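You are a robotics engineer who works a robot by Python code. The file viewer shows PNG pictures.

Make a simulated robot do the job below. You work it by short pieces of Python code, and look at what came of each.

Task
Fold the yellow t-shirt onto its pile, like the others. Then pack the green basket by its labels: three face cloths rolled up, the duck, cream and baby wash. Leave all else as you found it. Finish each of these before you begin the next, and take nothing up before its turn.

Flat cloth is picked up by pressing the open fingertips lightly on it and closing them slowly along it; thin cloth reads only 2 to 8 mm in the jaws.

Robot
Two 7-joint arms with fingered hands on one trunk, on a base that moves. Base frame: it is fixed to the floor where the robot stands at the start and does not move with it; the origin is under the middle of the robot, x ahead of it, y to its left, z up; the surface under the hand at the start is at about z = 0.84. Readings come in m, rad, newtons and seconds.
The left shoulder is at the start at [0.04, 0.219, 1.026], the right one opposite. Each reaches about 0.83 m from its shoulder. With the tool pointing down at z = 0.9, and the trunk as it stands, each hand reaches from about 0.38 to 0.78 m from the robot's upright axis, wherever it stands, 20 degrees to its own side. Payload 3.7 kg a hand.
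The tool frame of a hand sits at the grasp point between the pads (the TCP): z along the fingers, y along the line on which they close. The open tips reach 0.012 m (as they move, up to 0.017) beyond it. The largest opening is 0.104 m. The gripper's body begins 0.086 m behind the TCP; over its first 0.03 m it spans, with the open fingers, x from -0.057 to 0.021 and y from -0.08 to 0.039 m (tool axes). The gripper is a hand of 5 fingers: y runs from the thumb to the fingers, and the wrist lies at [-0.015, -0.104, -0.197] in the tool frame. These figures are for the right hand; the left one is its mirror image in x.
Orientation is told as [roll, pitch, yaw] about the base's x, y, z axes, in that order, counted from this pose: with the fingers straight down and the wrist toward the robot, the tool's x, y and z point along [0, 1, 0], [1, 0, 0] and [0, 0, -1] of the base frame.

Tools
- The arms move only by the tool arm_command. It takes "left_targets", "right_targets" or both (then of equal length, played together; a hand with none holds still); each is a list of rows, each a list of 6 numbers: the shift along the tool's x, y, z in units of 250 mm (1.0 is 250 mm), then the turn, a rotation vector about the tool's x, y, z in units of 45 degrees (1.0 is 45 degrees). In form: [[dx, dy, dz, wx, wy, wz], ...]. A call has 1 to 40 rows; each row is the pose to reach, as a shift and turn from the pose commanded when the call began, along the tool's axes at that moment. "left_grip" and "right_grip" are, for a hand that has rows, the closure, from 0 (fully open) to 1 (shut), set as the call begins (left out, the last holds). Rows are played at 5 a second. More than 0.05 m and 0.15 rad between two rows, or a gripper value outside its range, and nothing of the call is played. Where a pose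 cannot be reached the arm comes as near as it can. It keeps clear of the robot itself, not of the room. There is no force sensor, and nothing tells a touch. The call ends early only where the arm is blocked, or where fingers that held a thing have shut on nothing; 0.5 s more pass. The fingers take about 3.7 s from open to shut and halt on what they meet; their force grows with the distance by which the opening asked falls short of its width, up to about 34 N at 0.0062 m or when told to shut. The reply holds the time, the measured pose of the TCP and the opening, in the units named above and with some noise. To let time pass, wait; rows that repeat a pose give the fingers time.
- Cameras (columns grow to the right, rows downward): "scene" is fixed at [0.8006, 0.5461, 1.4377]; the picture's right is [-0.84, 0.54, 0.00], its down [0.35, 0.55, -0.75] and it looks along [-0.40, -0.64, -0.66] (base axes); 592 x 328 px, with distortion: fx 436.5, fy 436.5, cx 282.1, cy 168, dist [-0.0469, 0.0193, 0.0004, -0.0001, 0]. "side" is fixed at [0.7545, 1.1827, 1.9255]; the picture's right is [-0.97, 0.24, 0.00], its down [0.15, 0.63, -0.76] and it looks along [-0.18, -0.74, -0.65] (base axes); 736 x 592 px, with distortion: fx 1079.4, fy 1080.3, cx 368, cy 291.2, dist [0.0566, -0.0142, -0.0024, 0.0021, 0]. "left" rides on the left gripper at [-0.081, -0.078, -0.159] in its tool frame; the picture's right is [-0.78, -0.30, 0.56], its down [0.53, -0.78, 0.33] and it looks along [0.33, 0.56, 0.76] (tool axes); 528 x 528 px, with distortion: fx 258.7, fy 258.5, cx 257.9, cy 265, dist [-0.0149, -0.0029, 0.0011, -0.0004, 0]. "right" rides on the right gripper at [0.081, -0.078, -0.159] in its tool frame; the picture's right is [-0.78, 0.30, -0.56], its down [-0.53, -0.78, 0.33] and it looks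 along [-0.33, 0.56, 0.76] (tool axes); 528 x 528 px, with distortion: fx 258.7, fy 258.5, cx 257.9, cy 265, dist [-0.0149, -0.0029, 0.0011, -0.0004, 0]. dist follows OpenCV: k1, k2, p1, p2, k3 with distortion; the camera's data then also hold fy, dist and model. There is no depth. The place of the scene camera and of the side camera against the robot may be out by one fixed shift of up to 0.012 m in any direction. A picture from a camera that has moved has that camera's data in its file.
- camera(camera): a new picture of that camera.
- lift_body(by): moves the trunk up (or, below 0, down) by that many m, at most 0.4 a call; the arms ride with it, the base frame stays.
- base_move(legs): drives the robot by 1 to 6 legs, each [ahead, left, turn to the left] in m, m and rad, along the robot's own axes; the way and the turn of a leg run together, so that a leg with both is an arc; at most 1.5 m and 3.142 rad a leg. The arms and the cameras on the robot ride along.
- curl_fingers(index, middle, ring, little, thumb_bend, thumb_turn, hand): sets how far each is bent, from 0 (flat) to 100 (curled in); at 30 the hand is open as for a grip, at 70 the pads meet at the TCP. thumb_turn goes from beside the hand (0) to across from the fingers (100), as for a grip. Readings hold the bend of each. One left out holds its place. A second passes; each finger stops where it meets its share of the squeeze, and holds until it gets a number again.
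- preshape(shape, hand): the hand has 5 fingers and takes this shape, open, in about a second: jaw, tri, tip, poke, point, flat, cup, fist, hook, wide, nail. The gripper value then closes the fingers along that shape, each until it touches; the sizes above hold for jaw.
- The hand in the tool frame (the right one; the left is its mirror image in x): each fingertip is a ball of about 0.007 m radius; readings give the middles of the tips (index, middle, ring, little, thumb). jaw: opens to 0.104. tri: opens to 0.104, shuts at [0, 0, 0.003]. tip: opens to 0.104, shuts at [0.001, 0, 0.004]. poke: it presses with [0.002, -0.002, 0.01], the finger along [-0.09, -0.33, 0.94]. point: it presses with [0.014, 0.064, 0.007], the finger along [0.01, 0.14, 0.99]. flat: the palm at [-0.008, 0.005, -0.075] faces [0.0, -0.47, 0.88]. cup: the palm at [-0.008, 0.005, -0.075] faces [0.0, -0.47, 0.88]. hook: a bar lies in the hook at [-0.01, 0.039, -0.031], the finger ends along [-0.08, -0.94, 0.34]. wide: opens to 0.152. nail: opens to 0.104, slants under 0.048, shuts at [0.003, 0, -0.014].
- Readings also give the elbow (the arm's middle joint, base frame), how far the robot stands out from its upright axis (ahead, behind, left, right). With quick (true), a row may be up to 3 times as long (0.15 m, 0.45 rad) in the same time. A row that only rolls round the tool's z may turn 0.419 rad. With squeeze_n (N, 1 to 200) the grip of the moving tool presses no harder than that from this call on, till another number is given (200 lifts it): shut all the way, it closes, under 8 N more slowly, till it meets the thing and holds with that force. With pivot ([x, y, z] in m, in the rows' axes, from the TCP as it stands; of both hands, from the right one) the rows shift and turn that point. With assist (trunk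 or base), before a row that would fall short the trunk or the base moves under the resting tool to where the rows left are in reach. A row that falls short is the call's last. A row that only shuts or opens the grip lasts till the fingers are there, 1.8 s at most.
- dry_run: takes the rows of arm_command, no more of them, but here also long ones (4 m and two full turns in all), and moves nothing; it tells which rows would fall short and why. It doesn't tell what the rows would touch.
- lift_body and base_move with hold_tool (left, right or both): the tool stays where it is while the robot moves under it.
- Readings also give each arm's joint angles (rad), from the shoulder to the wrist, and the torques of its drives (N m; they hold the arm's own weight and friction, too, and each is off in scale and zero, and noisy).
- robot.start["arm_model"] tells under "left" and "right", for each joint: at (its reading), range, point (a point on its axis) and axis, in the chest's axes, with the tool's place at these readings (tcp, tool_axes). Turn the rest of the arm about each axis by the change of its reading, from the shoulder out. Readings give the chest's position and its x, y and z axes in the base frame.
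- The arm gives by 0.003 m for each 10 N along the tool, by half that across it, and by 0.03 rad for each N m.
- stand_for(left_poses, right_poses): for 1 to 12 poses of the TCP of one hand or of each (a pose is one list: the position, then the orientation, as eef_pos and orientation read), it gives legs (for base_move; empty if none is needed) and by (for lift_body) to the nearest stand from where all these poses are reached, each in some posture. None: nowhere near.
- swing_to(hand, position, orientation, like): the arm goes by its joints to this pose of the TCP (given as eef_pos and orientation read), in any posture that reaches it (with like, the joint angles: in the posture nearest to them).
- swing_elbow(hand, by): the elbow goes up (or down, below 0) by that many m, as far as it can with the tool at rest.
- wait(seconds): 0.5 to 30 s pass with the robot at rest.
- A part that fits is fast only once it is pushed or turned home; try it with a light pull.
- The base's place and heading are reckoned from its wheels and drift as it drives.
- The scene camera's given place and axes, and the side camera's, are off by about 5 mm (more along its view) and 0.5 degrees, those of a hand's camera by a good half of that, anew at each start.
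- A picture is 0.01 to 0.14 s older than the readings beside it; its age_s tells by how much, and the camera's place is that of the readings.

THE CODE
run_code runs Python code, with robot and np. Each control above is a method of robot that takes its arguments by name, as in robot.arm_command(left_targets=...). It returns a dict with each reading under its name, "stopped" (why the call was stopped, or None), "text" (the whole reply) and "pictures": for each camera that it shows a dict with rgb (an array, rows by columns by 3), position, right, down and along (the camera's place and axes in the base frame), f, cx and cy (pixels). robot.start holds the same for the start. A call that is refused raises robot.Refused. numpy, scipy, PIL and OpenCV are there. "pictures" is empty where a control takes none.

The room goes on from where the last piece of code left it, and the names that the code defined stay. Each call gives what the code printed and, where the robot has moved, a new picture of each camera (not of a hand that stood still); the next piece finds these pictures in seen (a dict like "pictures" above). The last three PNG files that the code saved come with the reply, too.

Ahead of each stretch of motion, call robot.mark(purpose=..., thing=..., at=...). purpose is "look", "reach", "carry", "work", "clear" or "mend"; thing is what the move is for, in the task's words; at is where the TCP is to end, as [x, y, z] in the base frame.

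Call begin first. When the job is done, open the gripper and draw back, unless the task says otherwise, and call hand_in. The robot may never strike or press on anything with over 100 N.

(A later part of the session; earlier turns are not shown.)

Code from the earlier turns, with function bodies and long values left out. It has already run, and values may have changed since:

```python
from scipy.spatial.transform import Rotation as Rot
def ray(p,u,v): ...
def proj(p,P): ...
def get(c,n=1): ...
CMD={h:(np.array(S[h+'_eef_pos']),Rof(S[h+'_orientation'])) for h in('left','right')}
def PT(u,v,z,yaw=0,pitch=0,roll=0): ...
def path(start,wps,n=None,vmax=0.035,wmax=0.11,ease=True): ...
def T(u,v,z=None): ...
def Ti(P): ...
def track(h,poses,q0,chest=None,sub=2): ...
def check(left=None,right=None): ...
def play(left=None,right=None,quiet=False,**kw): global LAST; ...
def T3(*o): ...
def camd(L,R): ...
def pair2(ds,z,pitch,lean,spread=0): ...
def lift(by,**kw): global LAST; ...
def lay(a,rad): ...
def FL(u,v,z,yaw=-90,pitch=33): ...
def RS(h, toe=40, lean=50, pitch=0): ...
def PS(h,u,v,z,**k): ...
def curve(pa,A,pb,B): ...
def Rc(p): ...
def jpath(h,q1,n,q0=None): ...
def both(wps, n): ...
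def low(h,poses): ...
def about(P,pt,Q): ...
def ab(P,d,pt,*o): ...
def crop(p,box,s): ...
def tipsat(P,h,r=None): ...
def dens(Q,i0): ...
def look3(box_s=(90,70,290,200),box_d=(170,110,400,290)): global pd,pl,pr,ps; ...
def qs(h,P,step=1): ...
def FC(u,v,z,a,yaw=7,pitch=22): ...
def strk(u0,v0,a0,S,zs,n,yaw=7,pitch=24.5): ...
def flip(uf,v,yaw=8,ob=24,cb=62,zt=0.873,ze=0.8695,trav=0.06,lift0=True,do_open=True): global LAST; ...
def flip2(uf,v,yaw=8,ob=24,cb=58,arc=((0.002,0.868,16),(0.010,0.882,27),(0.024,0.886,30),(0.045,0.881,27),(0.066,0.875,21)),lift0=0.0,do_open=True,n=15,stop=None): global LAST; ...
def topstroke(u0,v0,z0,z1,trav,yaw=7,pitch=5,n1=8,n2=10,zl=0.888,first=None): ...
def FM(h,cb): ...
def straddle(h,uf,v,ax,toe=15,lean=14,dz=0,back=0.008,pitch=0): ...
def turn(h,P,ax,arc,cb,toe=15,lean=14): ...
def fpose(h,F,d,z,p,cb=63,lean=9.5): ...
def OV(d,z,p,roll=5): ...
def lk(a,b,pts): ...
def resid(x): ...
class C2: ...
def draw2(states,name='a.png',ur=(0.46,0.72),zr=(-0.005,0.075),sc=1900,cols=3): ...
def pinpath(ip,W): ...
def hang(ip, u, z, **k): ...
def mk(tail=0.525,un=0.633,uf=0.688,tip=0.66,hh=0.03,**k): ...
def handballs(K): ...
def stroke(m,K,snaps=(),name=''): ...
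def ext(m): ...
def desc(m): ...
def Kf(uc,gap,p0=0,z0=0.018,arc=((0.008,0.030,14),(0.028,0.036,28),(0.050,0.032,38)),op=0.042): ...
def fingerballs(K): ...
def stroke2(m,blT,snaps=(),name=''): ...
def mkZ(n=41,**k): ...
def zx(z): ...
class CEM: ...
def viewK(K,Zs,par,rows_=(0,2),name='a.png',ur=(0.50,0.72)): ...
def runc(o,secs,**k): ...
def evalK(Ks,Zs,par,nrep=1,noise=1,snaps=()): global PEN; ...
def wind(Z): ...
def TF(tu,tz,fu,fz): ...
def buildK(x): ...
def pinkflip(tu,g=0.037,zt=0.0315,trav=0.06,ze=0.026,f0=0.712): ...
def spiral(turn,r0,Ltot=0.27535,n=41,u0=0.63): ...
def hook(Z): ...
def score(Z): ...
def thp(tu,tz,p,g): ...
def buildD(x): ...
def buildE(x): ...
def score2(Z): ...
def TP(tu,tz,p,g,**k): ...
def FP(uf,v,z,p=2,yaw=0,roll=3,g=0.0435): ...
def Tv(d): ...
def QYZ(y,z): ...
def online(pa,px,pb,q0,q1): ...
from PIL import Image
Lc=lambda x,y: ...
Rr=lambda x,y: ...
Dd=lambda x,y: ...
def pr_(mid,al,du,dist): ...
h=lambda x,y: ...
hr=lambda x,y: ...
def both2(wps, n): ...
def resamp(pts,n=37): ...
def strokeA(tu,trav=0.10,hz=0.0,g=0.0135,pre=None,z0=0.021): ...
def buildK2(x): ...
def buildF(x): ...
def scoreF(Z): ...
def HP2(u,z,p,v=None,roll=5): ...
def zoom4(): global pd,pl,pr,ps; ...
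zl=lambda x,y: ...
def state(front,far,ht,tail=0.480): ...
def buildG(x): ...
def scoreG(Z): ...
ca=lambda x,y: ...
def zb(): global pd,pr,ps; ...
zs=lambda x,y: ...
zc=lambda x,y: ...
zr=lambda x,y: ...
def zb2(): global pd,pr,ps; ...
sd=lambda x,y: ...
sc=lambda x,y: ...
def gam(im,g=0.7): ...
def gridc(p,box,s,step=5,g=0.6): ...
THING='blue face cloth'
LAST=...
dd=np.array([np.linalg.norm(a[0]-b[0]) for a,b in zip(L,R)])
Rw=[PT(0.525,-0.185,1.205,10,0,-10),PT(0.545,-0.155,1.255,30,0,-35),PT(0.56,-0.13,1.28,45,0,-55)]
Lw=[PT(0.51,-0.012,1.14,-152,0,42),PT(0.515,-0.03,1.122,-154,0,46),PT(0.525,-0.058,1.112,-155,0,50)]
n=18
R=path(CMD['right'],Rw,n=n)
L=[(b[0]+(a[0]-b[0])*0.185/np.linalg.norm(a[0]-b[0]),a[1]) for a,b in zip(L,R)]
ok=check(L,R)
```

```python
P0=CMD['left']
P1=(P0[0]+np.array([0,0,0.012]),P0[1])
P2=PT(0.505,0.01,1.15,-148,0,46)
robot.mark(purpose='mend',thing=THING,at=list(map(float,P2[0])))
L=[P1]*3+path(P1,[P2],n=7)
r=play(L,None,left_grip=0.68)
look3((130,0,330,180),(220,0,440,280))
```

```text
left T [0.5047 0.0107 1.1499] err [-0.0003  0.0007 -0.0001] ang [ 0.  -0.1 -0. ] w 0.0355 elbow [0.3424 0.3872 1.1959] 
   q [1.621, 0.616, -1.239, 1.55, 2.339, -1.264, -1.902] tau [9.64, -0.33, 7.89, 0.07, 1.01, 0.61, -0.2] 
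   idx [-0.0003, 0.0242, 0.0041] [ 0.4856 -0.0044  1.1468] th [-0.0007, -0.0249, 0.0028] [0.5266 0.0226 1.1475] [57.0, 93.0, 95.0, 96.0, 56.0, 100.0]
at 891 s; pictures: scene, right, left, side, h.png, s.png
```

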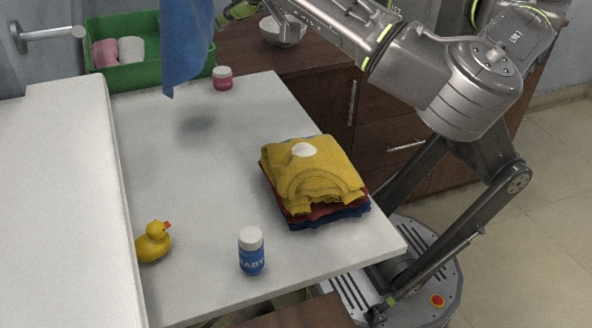

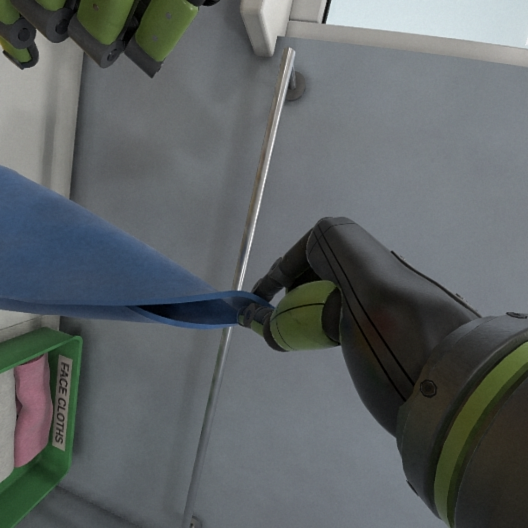

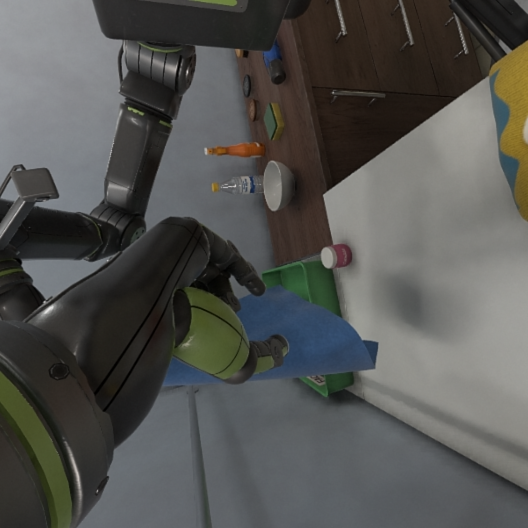

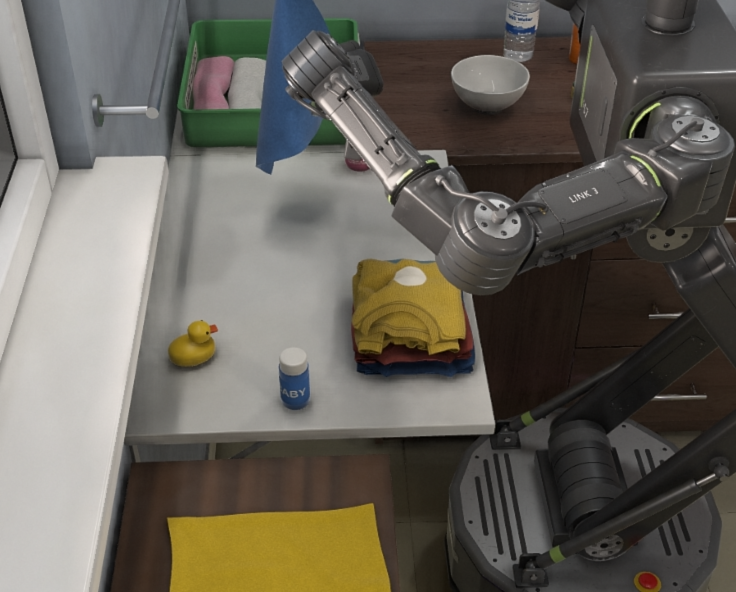

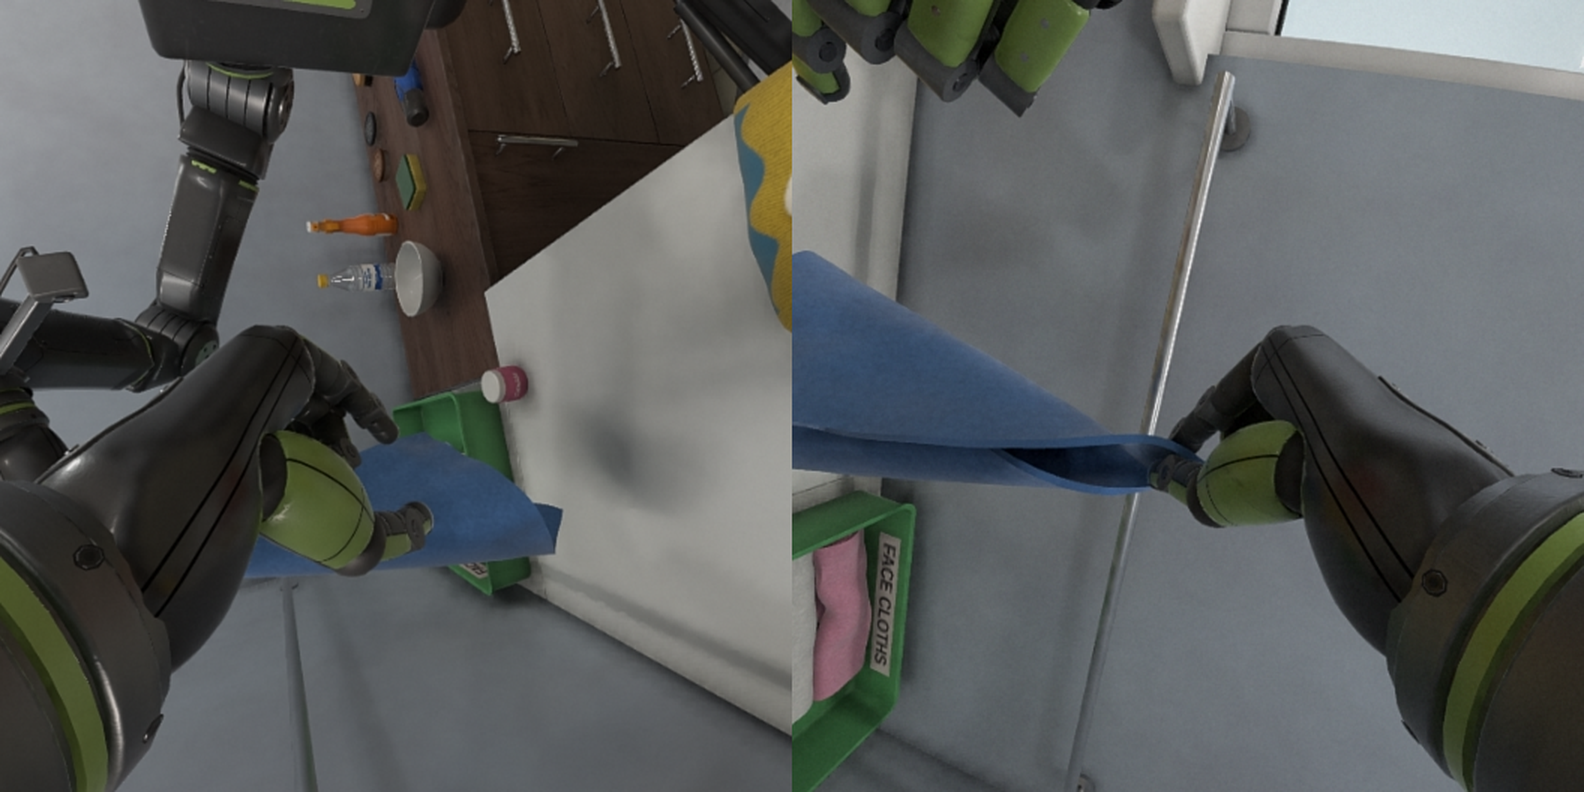

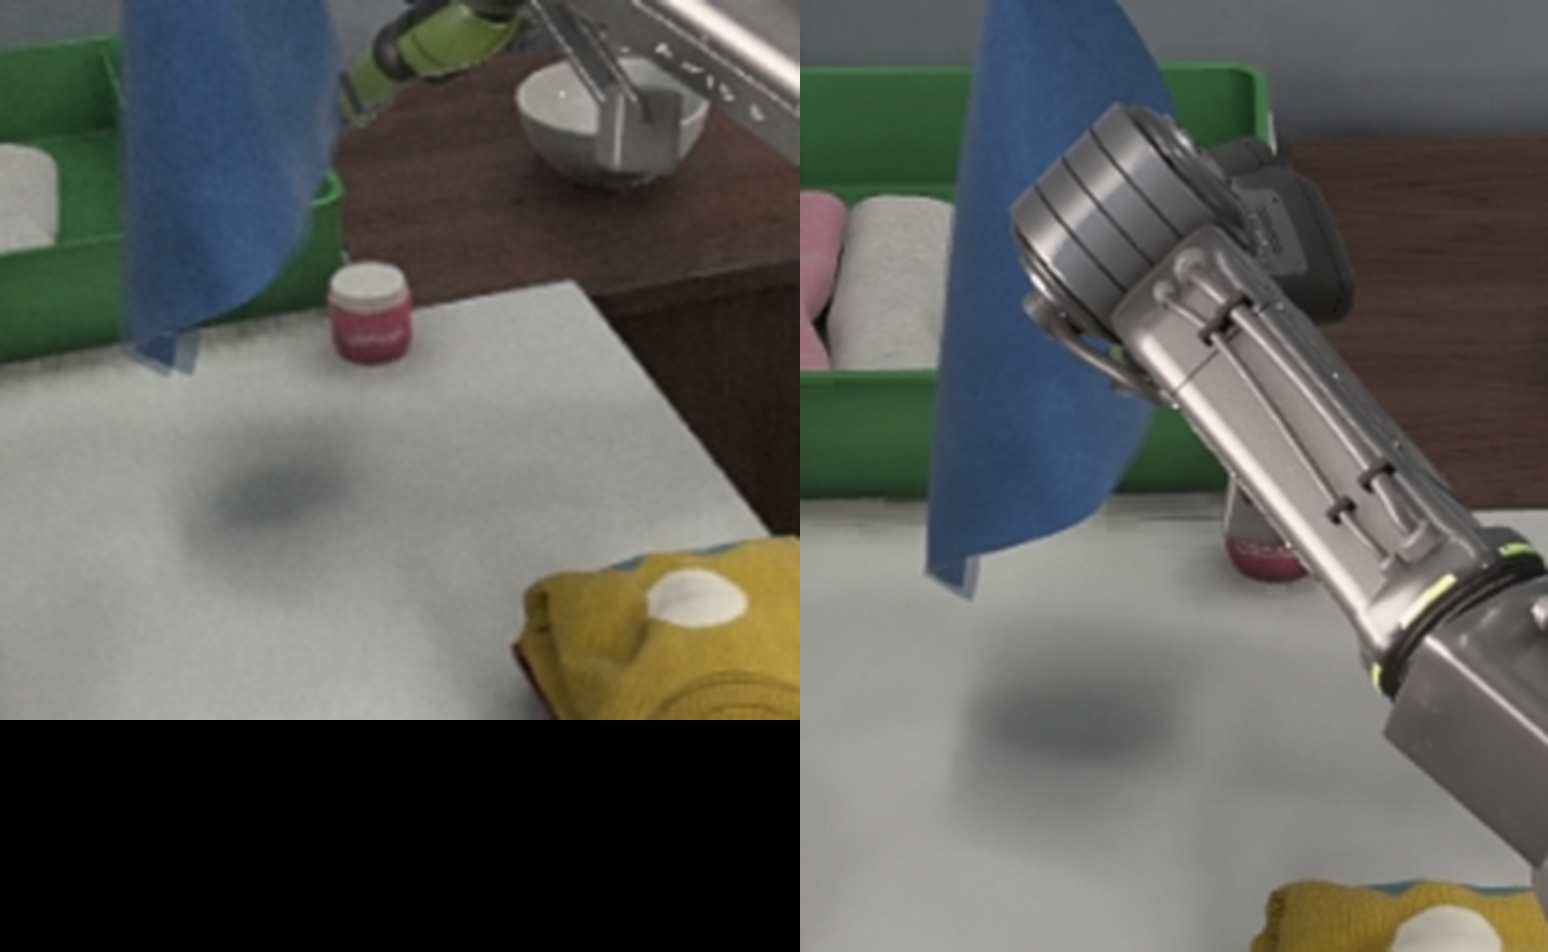

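```python
pr=get('right',1); pd=get('side',1); ps=get('scene',1); pl=get('left',1)
W=Image.new('RGB',(1600,1300))
W.paste(gridc(pl,(220,260,400,400),5,step=10),(0,0)); W.paste(gridc(ps,(150,0,250,110),6.5,step=10),(920,0))
W.paste(gridc(pr,(0,150,280,350),2.9,step=20),(0,715)); W.paste(gridc(pd,(250,0,390,180),3.2,step=10),(920,720))
W.save('a.png')
```

```text
at 896 s; pictures: a.png
```

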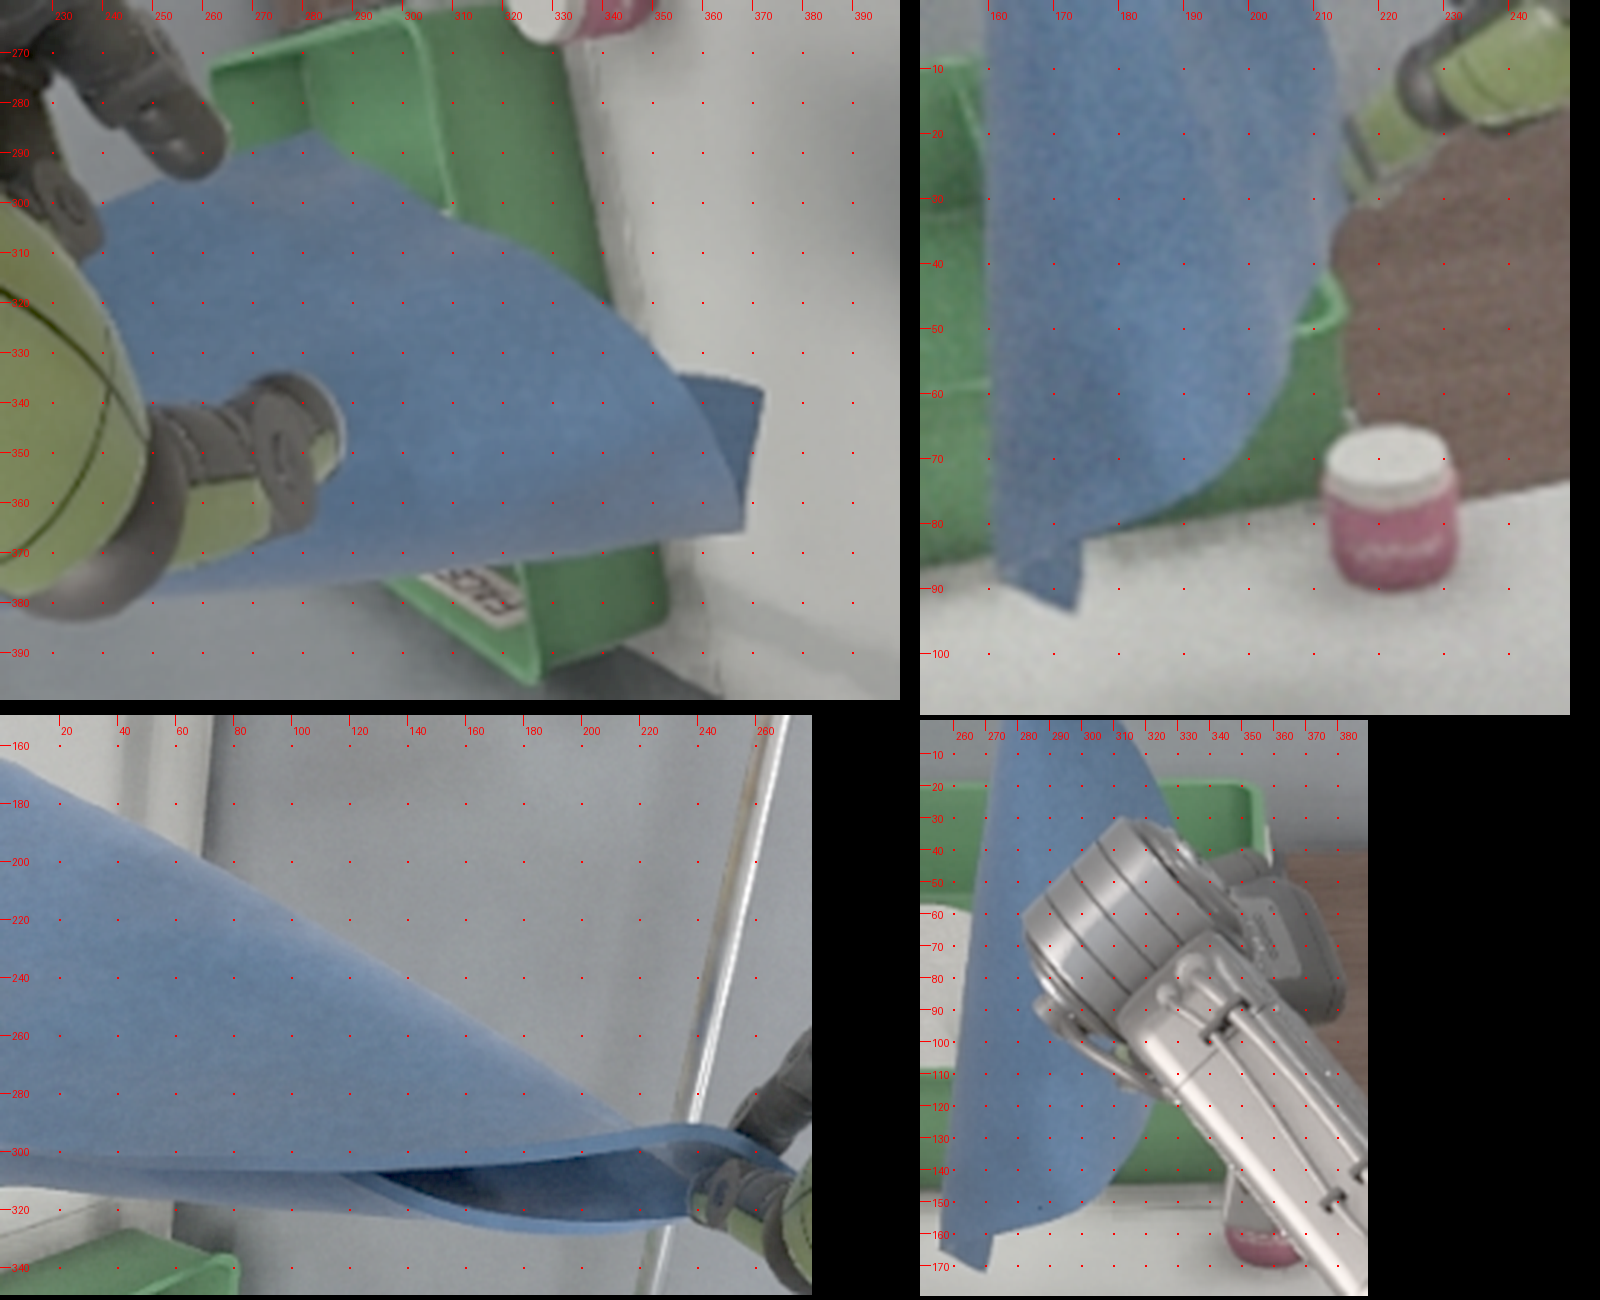

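```python
K0=online(pl,(282,285.5),pr,(140,306),(0,300)); print('K0',K0,np.linalg.norm(K0-Ti(CMD['right'][0])),proj(ps,T(*K0)),proj(pd,T(*K0)))
print(T3((pl,282,285.5),(ps,215.5,30)))
print('edge up',online(pl,(243,300),pr,(140,306),(0,300)))
for px,q in [((308,303),((212.5,38),(206.5,52))),((325,310),((206.5,52),(204,63))),((345,324),((200,70),(190,77))),((361,347),((185,79),(172,83)))]:
    print(px,online(pl,px,ps,*q))
print('bottom',T3((pl,372,338),(ps,173,93.5),(pd,270,172)),T3((pl,368,366),(ps,161.5,88.5),(pd,256,165)))
print(Ti(pl['position']),Ti(pr['position']))
```

```text
K0 [ 0.4929 -0.1601  1.0649] 0.2273245037385984 [[217.26671291  27.4451626 ]] [[340.99175395  93.36697806]]
(array([ 0.494 , -0.1734,  1.0569]), [0.0027, 0.0027])
edge up [ 0.5014 -0.1464  1.1289]
(308, 303) [ 0.5207 -0.1196  1.0489]
(325, 310) [ 0.5331 -0.1091  1.032 ]
(345, 324) [ 0.5389 -0.0372  1.053 ]
(361, 347) [ 0.6058 -0.1464  0.9635]
bottom (array([ 0.6069, -0.1664,  0.9232]), [0.0027, 0.0036, 0.0063]) (array([ 0.6296, -0.13  ,  0.9635]), [0.0051, 0.001, 0.0061])
[0.4798 0.1956 1.2024] [ 0.3779 -0.0574  1.3069]
at 896 s; pictures: none, as the robot has not moved
```

```python
rel0=np.array([0.4935,-0.164,1.062])-np.array([0.56,-0.129,1.28])
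for ry,A in [(25,(0.62,-0.07,1.29)),(28,(0.63,-0.09,1.29)),(32,(0.63,-0.07,1.29))]:
    Rg=PT(*A,ry,0,-55); rel=Rot.from_euler('z',ry-45,degrees=True).apply(rel0); K=np.array(A)+rel
    face=236+ry-45; ly=face-270-6
    din=np.array([np.cos(np.radians(ly+90)),np.sin(np.radians(ly+90)),0])
    pre=K-0.045*din+[0,0,0.012]
    n=20
    R=path(CMD['right'],[Rg],n=14); R+=[R[-1]]*(n-14)
    L=path(CMD['left'],[PT(0.485,-0.02,1.125,-110,0,65),PT(*pre,ly,0,93)],n=n)
    print('---',ry,K.round(3),ly,pre.round(3)); print(check(L,R),camd(L,R).min(),max(Rot.from_matrix(a[1].T@b[1]).magnitude() for a,b in zip(L,L[1:])))
```

```text
--- 25 [ 0.546 -0.08   1.072] -60 [ 0.507 -0.103  1.084]
left elbow lowest [0.3814 0.165  1.1067] last [0.3814 0.165  1.1067] v range 0.165 0.4359 wrist last [ 0.2832 -0.111   1.0887] maxerr 0.0000 q [ 1.36 -0.11 -1.71  1.86 -0.27 -1.86  0.  ]
right elbow lowest [ 0.3296 -0.3604  1.3087] last [ 0.3547 -0.2352  1.3293] v range -0.3604 -0.2352 wrist last [0.4607 0.0245 1.4154] maxerr 0.0000 q [ 2.07  0.11 -1.48  1.27  0.89 -1.75  0.19]
every row is in reach
True 0.23 0.10358912325473492
--- 28 [ 0.556 -0.104  1.072] -57 [ 0.518 -0.129  1.084]
left elbow lowest [0.3756 0.1327 1.1138] last [0.3756 0.1327 1.1138] v range 0.1327 0.4361 wrist last [ 0.2958 -0.1486  1.0887] maxerr 0.0000 q [ 1.38 -0.21 -1.71  1.69 -0.23 -1.85  0.03]
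right elbow lowest [ 0.3292 -0.3617  1.3081] last [ 0.355  -0.2599  1.3244] v range -0.3617 -0.2599 wrist last [ 0.4659 -0.004   1.4154] maxerr 0.0000 q [ 2.06  0.19 -1.47  1.32  0.89 -1.7   0.14]
every row is in reach
True 0.24 0.10630624522863648
--- 32 [ 0.557 -0.089  1.072] -53 [ 0.521 -0.116  1.084]
left elbow lowest [0.3759 0.1304 1.1182] last [0.3759 0.1304 1.1182] v range 0.1304 0.4358 wrist last [ 0.3007 -0.1518  1.0887] maxerr 0.0000 q [ 1.39 -0.22 -1.72  1.66 -0.2  -1.9   0.05]
right elbow lowest [ 0.3294 -0.3613  1.3081] last [ 0.3559 -0.2542  1.324 ] v range -0.3613 -0.2542 wrist last [0.4603 0.0044 1.4154] maxerr 0.0000 q [ 2.05  0.17 -1.46  1.33  0.9  -1.66  0.12]
every row is in reach
True 0.24 0.10998158001472619
at 900 s; pictures: scene, side
```

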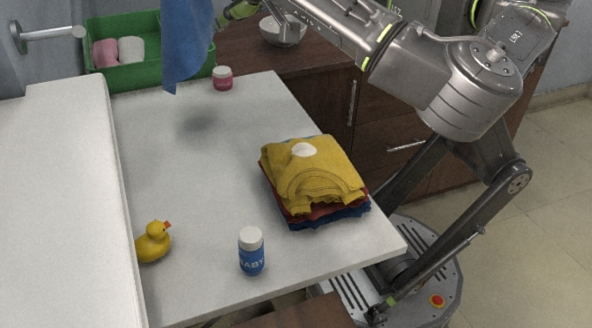

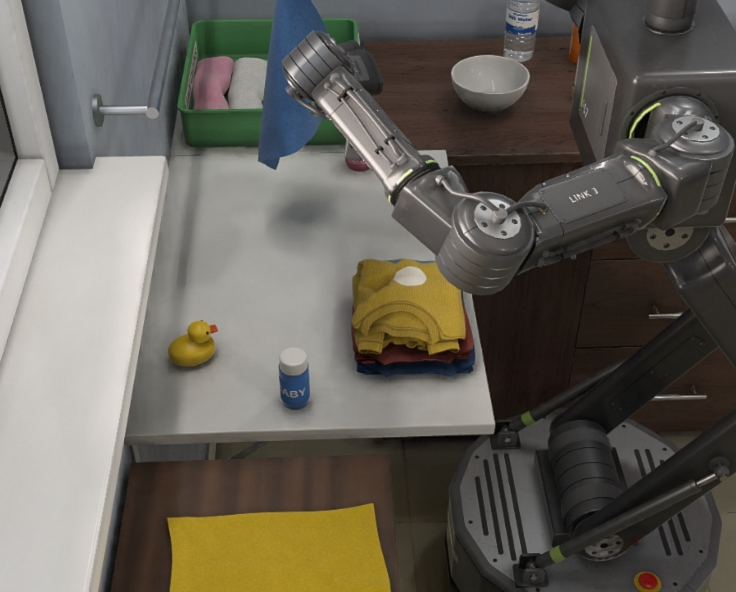

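```python
ry=21; A=(0.62,-0.06,1.29)
Rg=PT(*A,ry,0,-55); rel=Rot.from_euler('z',ry-45,degrees=True).apply(rel0); K=np.array(A)+rel
ly=-68
din=np.array([np.cos(np.radians(ly+90)),np.sin(np.radians(ly+90)),0])
pre=K-0.04*din+[0,0,0.012]
n=21
R=path(CMD['right'],[Rg],n=14); R+=[R[-1]]*(n-14)
L=path(CMD['left'],[PT(0.48,-0.005,1.125,-112,0,65),PT(*pre,ly,0,93)],n=n)
print(K,pre)
if check(L,R) and camd(L,R).min()>0.15:
    robot.mark(purpose='mend',thing=THING,at=list(map(float,T(*(K+0.02*din)))))
    r=play(L,R,left_grip=0.70)
    look3((130,0,330,180),(220,0,440,280))
```

```text
[ 0.54501344 -0.0649261   1.072     ] [ 0.50792609 -0.07991037  1.084     ]
left elbow lowest [0.3783 0.2212 1.0792] last [0.3783 0.2212 1.0792] v range 0.2212 0.4457 wrist last [ 0.2855 -0.0571  1.0887] maxerr 0.0000 q [ 1.27  0.07 -1.64  2.03 -0.36 -1.69 -0.09]
right elbow lowest [ 0.33   -0.3593  1.3091] last [ 0.354  -0.2116  1.3309] v range -0.3593 -0.2116 wrist last [0.4676 0.0454 1.4154] maxerr 0.0000 q [ 2.08  0.03 -1.5   1.17  0.89 -1.78  0.21]
every row is in reach
left T [ 0.5079 -0.0791  1.0839] err [ 0.      0.0008 -0.0001] ang [-0.   0.1  0.1] w 0.03 elbow [0.3805 0.2204 1.0869] 
   q [1.302, 0.066, -1.658, 2.039, -0.335, -1.712, -0.066] tau [7.96, -1.12, 7.27, 2.02, -1.45, 0.06, -0.23] 
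   idx [-0.0004, 0.022, 0.004] [ 0.5199 -0.098   1.0837] th [0.0006, -0.0231, 0.0027] [ 0.5017 -0.0567  1.0846] [58.0, 93.0, 95.0, 96.0, 58.0, 100.0]
right T [ 0.6203 -0.0582  1.29  ] err [0.0003 0.0018 0.    ] ang [-0.1 -0.   0.1] w 0.0 elbow [ 0.3522 -0.2092  1.329 ] 
   q [2.077, 0.031, -1.485, 1.169, 0.876, -1.792, 0.199] tau [14.3, 3.48, 4.11, -2.12, -1.09, 0.36, 0.09] 
   idx [0.0009, 0.007, 0.005] [ 0.6282 -0.059   1.2864] th [0.0012, -0.0044, 0.0029] [ 0.6168 -0.0613  1.2874] [65.0, 100.0, 100.0, 100.0, 70.0, 100.0]
at 908 s; pictures: scene, right, left, side, h.png, s.png
```

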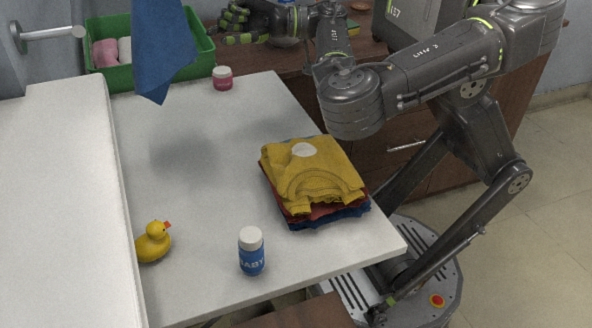

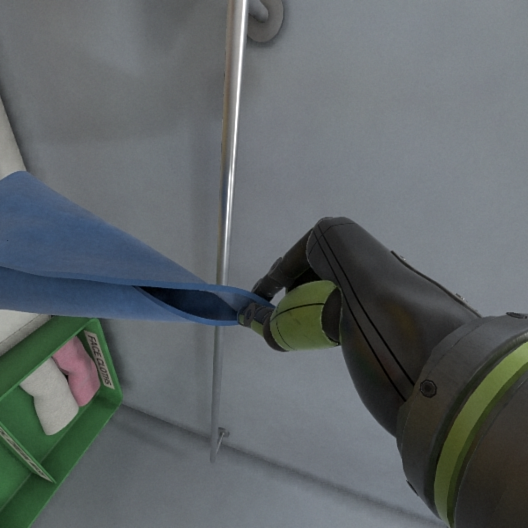

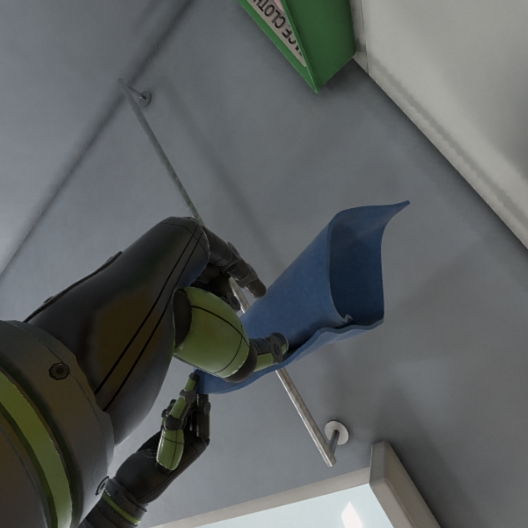

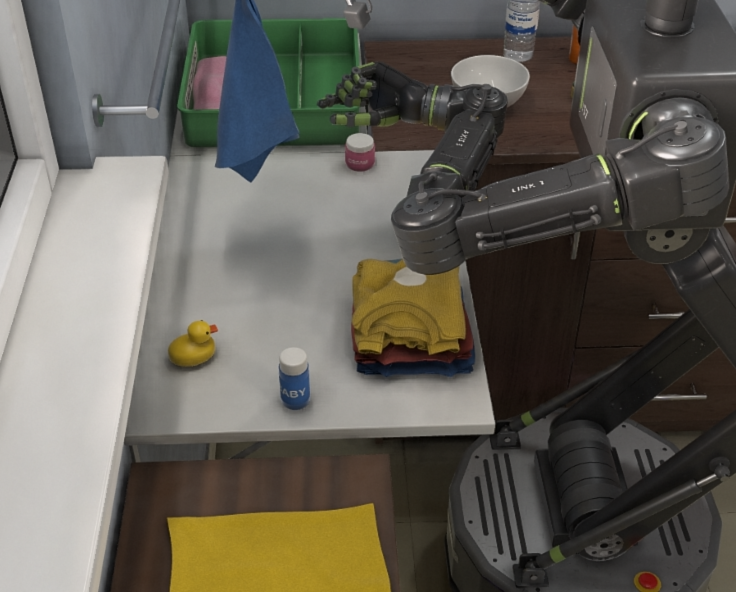

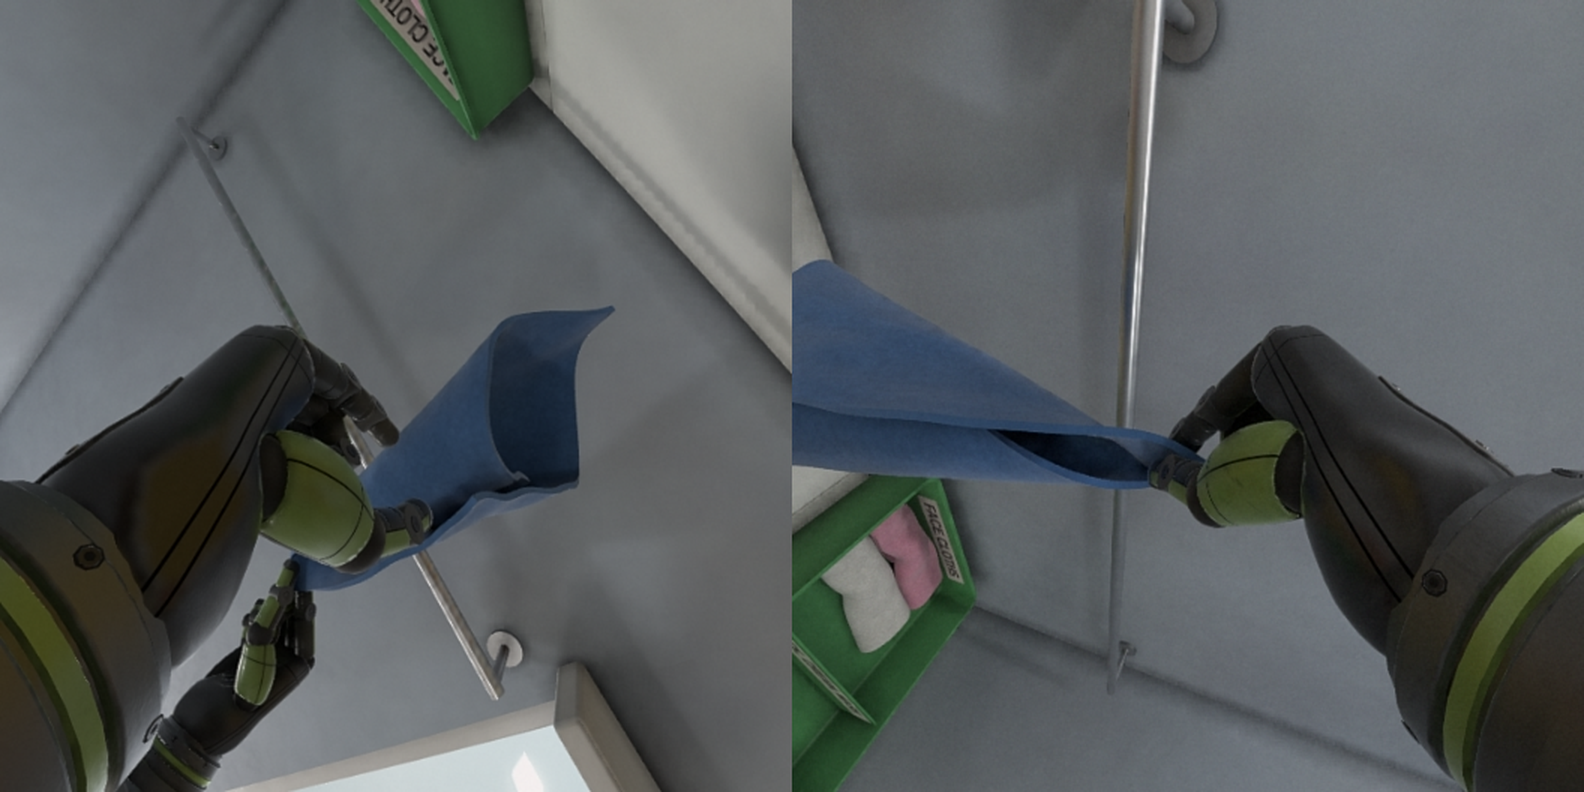

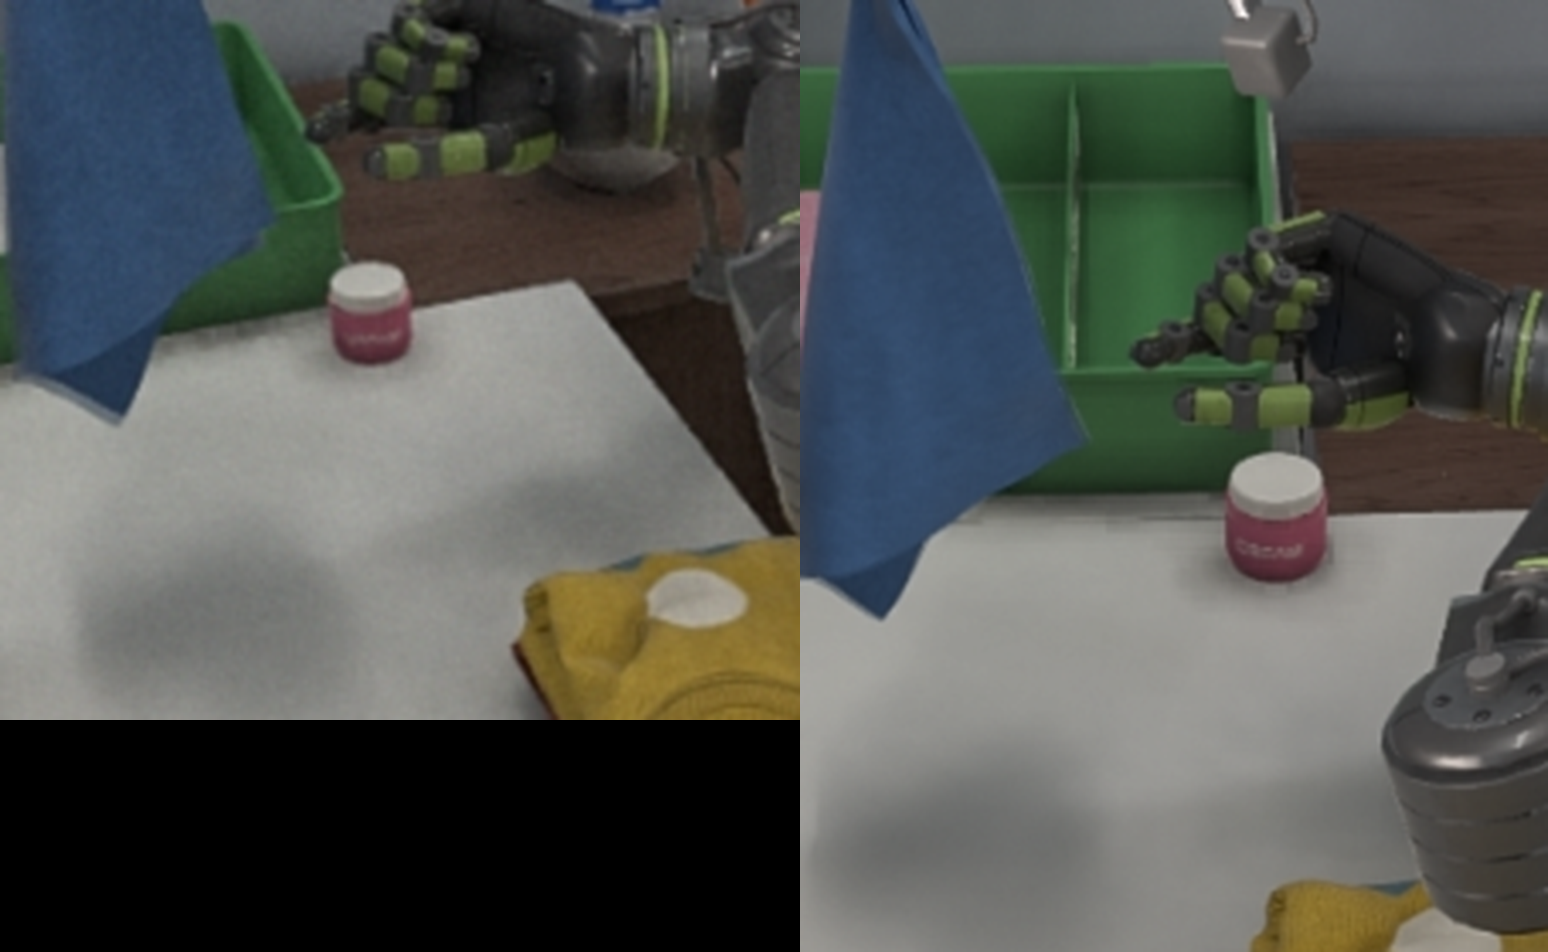

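```python
pr=get('right',1); pd=get('side',1); ps=get('scene',1); pl=get('left',1)
W=Image.new('RGB',(1600,1000))
W.paste(gridc(pl,(240,270,400,400),5.6,step=10),(0,0)); W.paste(gridc(ps,(150,15,230,95),6,step=10),(920,0))
W.paste(gridc(pd,(250,80,350,170),5.6,step=10),(920,490))
W.save('a.png')
```

```text
at 911 s; pictures: a.png
```

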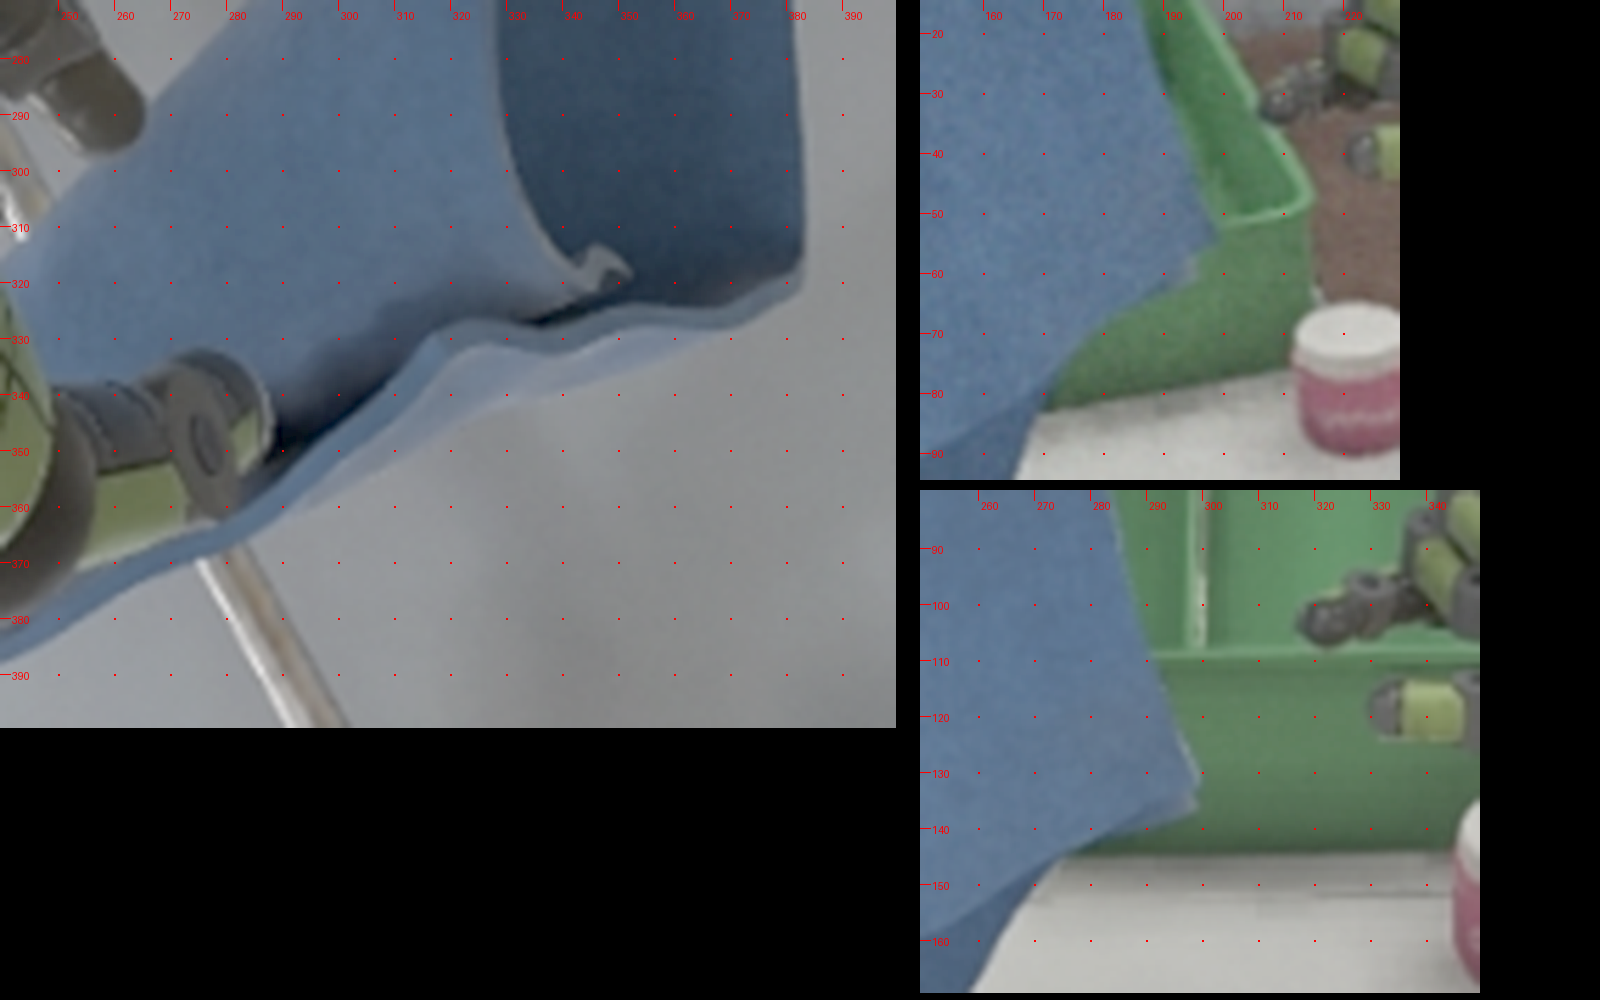

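```python
K0,e=T3((pl,318.5,330.5),(ps,199,53.5),(pd,299.5,132.5)); print('K0',K0,e,np.linalg.norm(K0-Ti(CMD['right'][0])))
U=online(pl,(283,362),pd,(293,117),(283,82)); U2=online(pl,(283,362),ps,(195,44),(186,17)); print('up',U,U2)
B=online(pl,(339,330.5),pd,(296,134),(275,145)); B2=online(pl,(339,330.5),ps,(196,56),(178,69)); print('low',B,B2)
print('inner bend',T3((pl,344,320),(ps,195.5,60.5),(pd,298.5,136.5)))
print('inner corner?',online(pl,(352,319),pd,(298,137),(275,145)))
```

```text
K0 [ 0.5561 -0.0453  1.0699] [0.0006, 0.001, 0.0015] 0.2296591169538017
up [ 0.568  -0.035   1.1216] [ 0.5684 -0.0349  1.1218]
low [ 0.5793 -0.0349  1.0615] [ 0.5826 -0.0345  1.0624]
inner bend (array([ 0.5615, -0.0468,  1.0546]), [0.0075, 0.0037, 0.0062])
inner corner? [ 0.6009 -0.0359  1.0502]
at 911 s; pictures: none, as the robot has not moved
```

```python
Pi,e=T3((ps,195.5,60.5),(pd,298.5,136.5)); print(Pi,e,proj(pl,T(*Pi)),np.linalg.norm(Pi-Ti(CMD['right'][0])))
for px in [(327.5,280),(329,295),(333,308),(339,317),(344,321),(352,319),(346,314)]:
    o,r_=ray(pl,*px); o=np.array(o)
    ts=np.linspace(0.15,0.4,2501); Pts=o+np.outer(ts,r_/np.linalg.norm(r_)); d=np.linalg.norm(Pts-CMD['right'][0],axis=1)
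    print(px,[ (dd,[Ti(Pts[i]).round(3) for i in np.where(np.diff(np.sign(d-dd)))[0]]) for dd in (0.255,0.265,0.28)])
pl2=get('left',1); pd2=get('side',1); ps2=get('scene',1)
W=Image.new('RGB',(1600,900))
W.paste(gridc(pl2,(290,290,370,360),10,step=10,g=0.5),(0,0)); W.paste(gridc(ps2,(175,35,215,75),11,step=10),(820,0))
W.paste(gridc(pd2,(275,110,315,150),11,step=10),(820,450))
W.save('a.png')
```

```text
[ 0.5591 -0.0793  1.0402] [0.0005, 0.0005] [[326.92722964 278.00272202]] 0.2578397564379861
(327.5, 280) [(0.255, [array([ 0.564, -0.078,  1.042])]), (0.265, [array([ 0.542, -0.077,  1.037])]), (0.28, [array([ 0.513, -0.075,  1.032])])]
(329, 295) [(0.255, [array([ 0.55 , -0.066,  1.045])]), (0.265, [array([ 0.531, -0.066,  1.04 ])]), (0.28, [array([ 0.506, -0.066,  1.034])])]
(333, 308) [(0.255, [array([ 0.545, -0.056,  1.046])]), (0.265, [array([ 0.526, -0.057,  1.042])]), (0.28, [array([ 0.502, -0.058,  1.036])])]
(339, 317) [(0.255, [array([ 0.545, -0.048,  1.046])]), (0.265, [array([ 0.527, -0.05 ,  1.042])]), (0.28, [array([ 0.502, -0.052,  1.036])])]
(344, 321) [(0.255, [array([ 0.549, -0.043,  1.046])]), (0.265, [array([ 0.53 , -0.045,  1.041])]), (0.28, [array([ 0.504, -0.048,  1.035])])]
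(352, 319) [(0.255, [array([ 0.562, -0.04 ,  1.042])]), (0.265, [array([ 0.54 , -0.043,  1.038])]), (0.28, [array([ 0.512, -0.046,  1.032])])]
(346, 314) [(0.255, [array([ 0.557, -0.046,  1.043])]), (0.265, [array([ 0.537, -0.048,  1.039])]), (0.28, [array([ 0.509, -0.05 ,  1.033])])]
at 911 s; pictures: a.png
```

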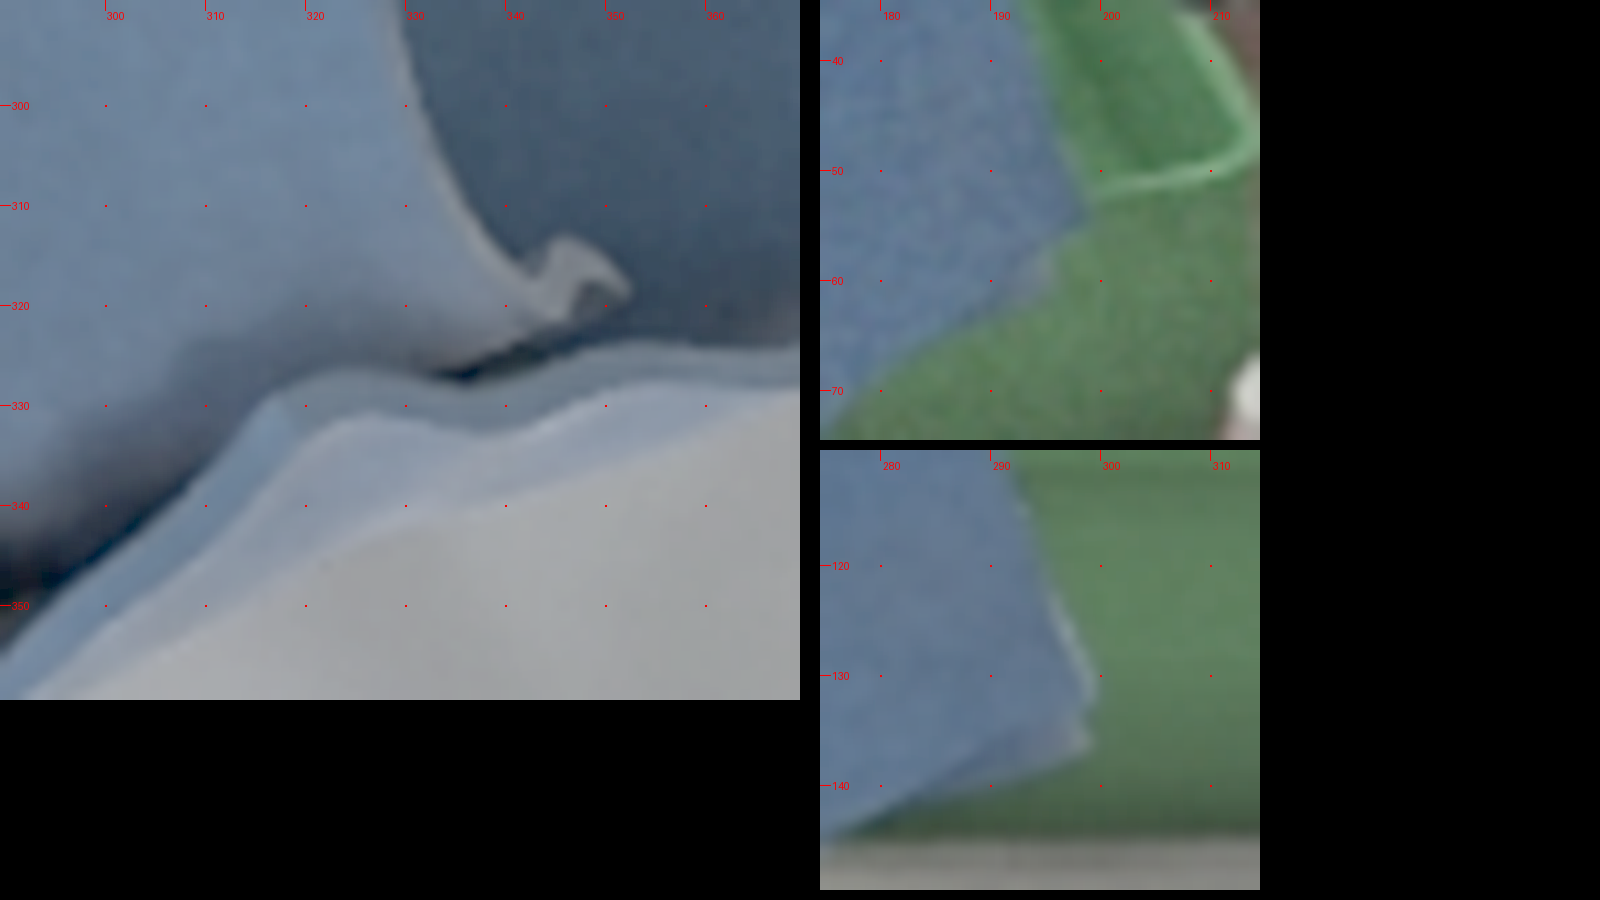

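```python
Gp=np.array([0.5655,-0.0340,1.0795])
G=PT(*Gp,-68,0,95)
L=path(CMD['left'],[PT(*(Gp-0.035*din),-68,0,94),G],n=9)
robot.mark(purpose='mend',thing=THING,at=list(map(float,G[0])))
r=play(L,None,left_grip=0.76)
pr=get('right',1); pd=get('side',1); ps=get('scene',1); pl=get('left',1)
W=Image.new('RGB',(1600,1000))
W.paste(gridc(pl,(200,230,360,400),5.6,step=10),(0,0)); W.paste(gridc(ps,(150,15,230,95),6,step=10),(920,0))
W.paste(gridc(pd,(250,80,350,170),5.6,step=10),(920,490))
W.save('a.png')
```

```text
left T [ 0.5652 -0.0326  1.0795] err [-0.0003  0.0014  0.    ] ang [-0.   0.1  0.2] w 0.0229 elbow [0.3769 0.2798 1.097 ] 
   q [1.332, 0.255, -1.669, 2.004, -0.349, -1.506, -0.003] tau [8.82, -0.19, 7.8, 1.62, -1.46, 0.04, -0.17] 
   idx [-0.0001, 0.0192, 0.0043] [ 0.5764 -0.0487  1.0798] th [0.0001, -0.02, 0.0036] [ 0.561  -0.0127  1.0799] [60.0, 93.0, 95.0, 96.0, 62.0, 100.0]
at 914 s; pictures: scene, left, side, a.png
```

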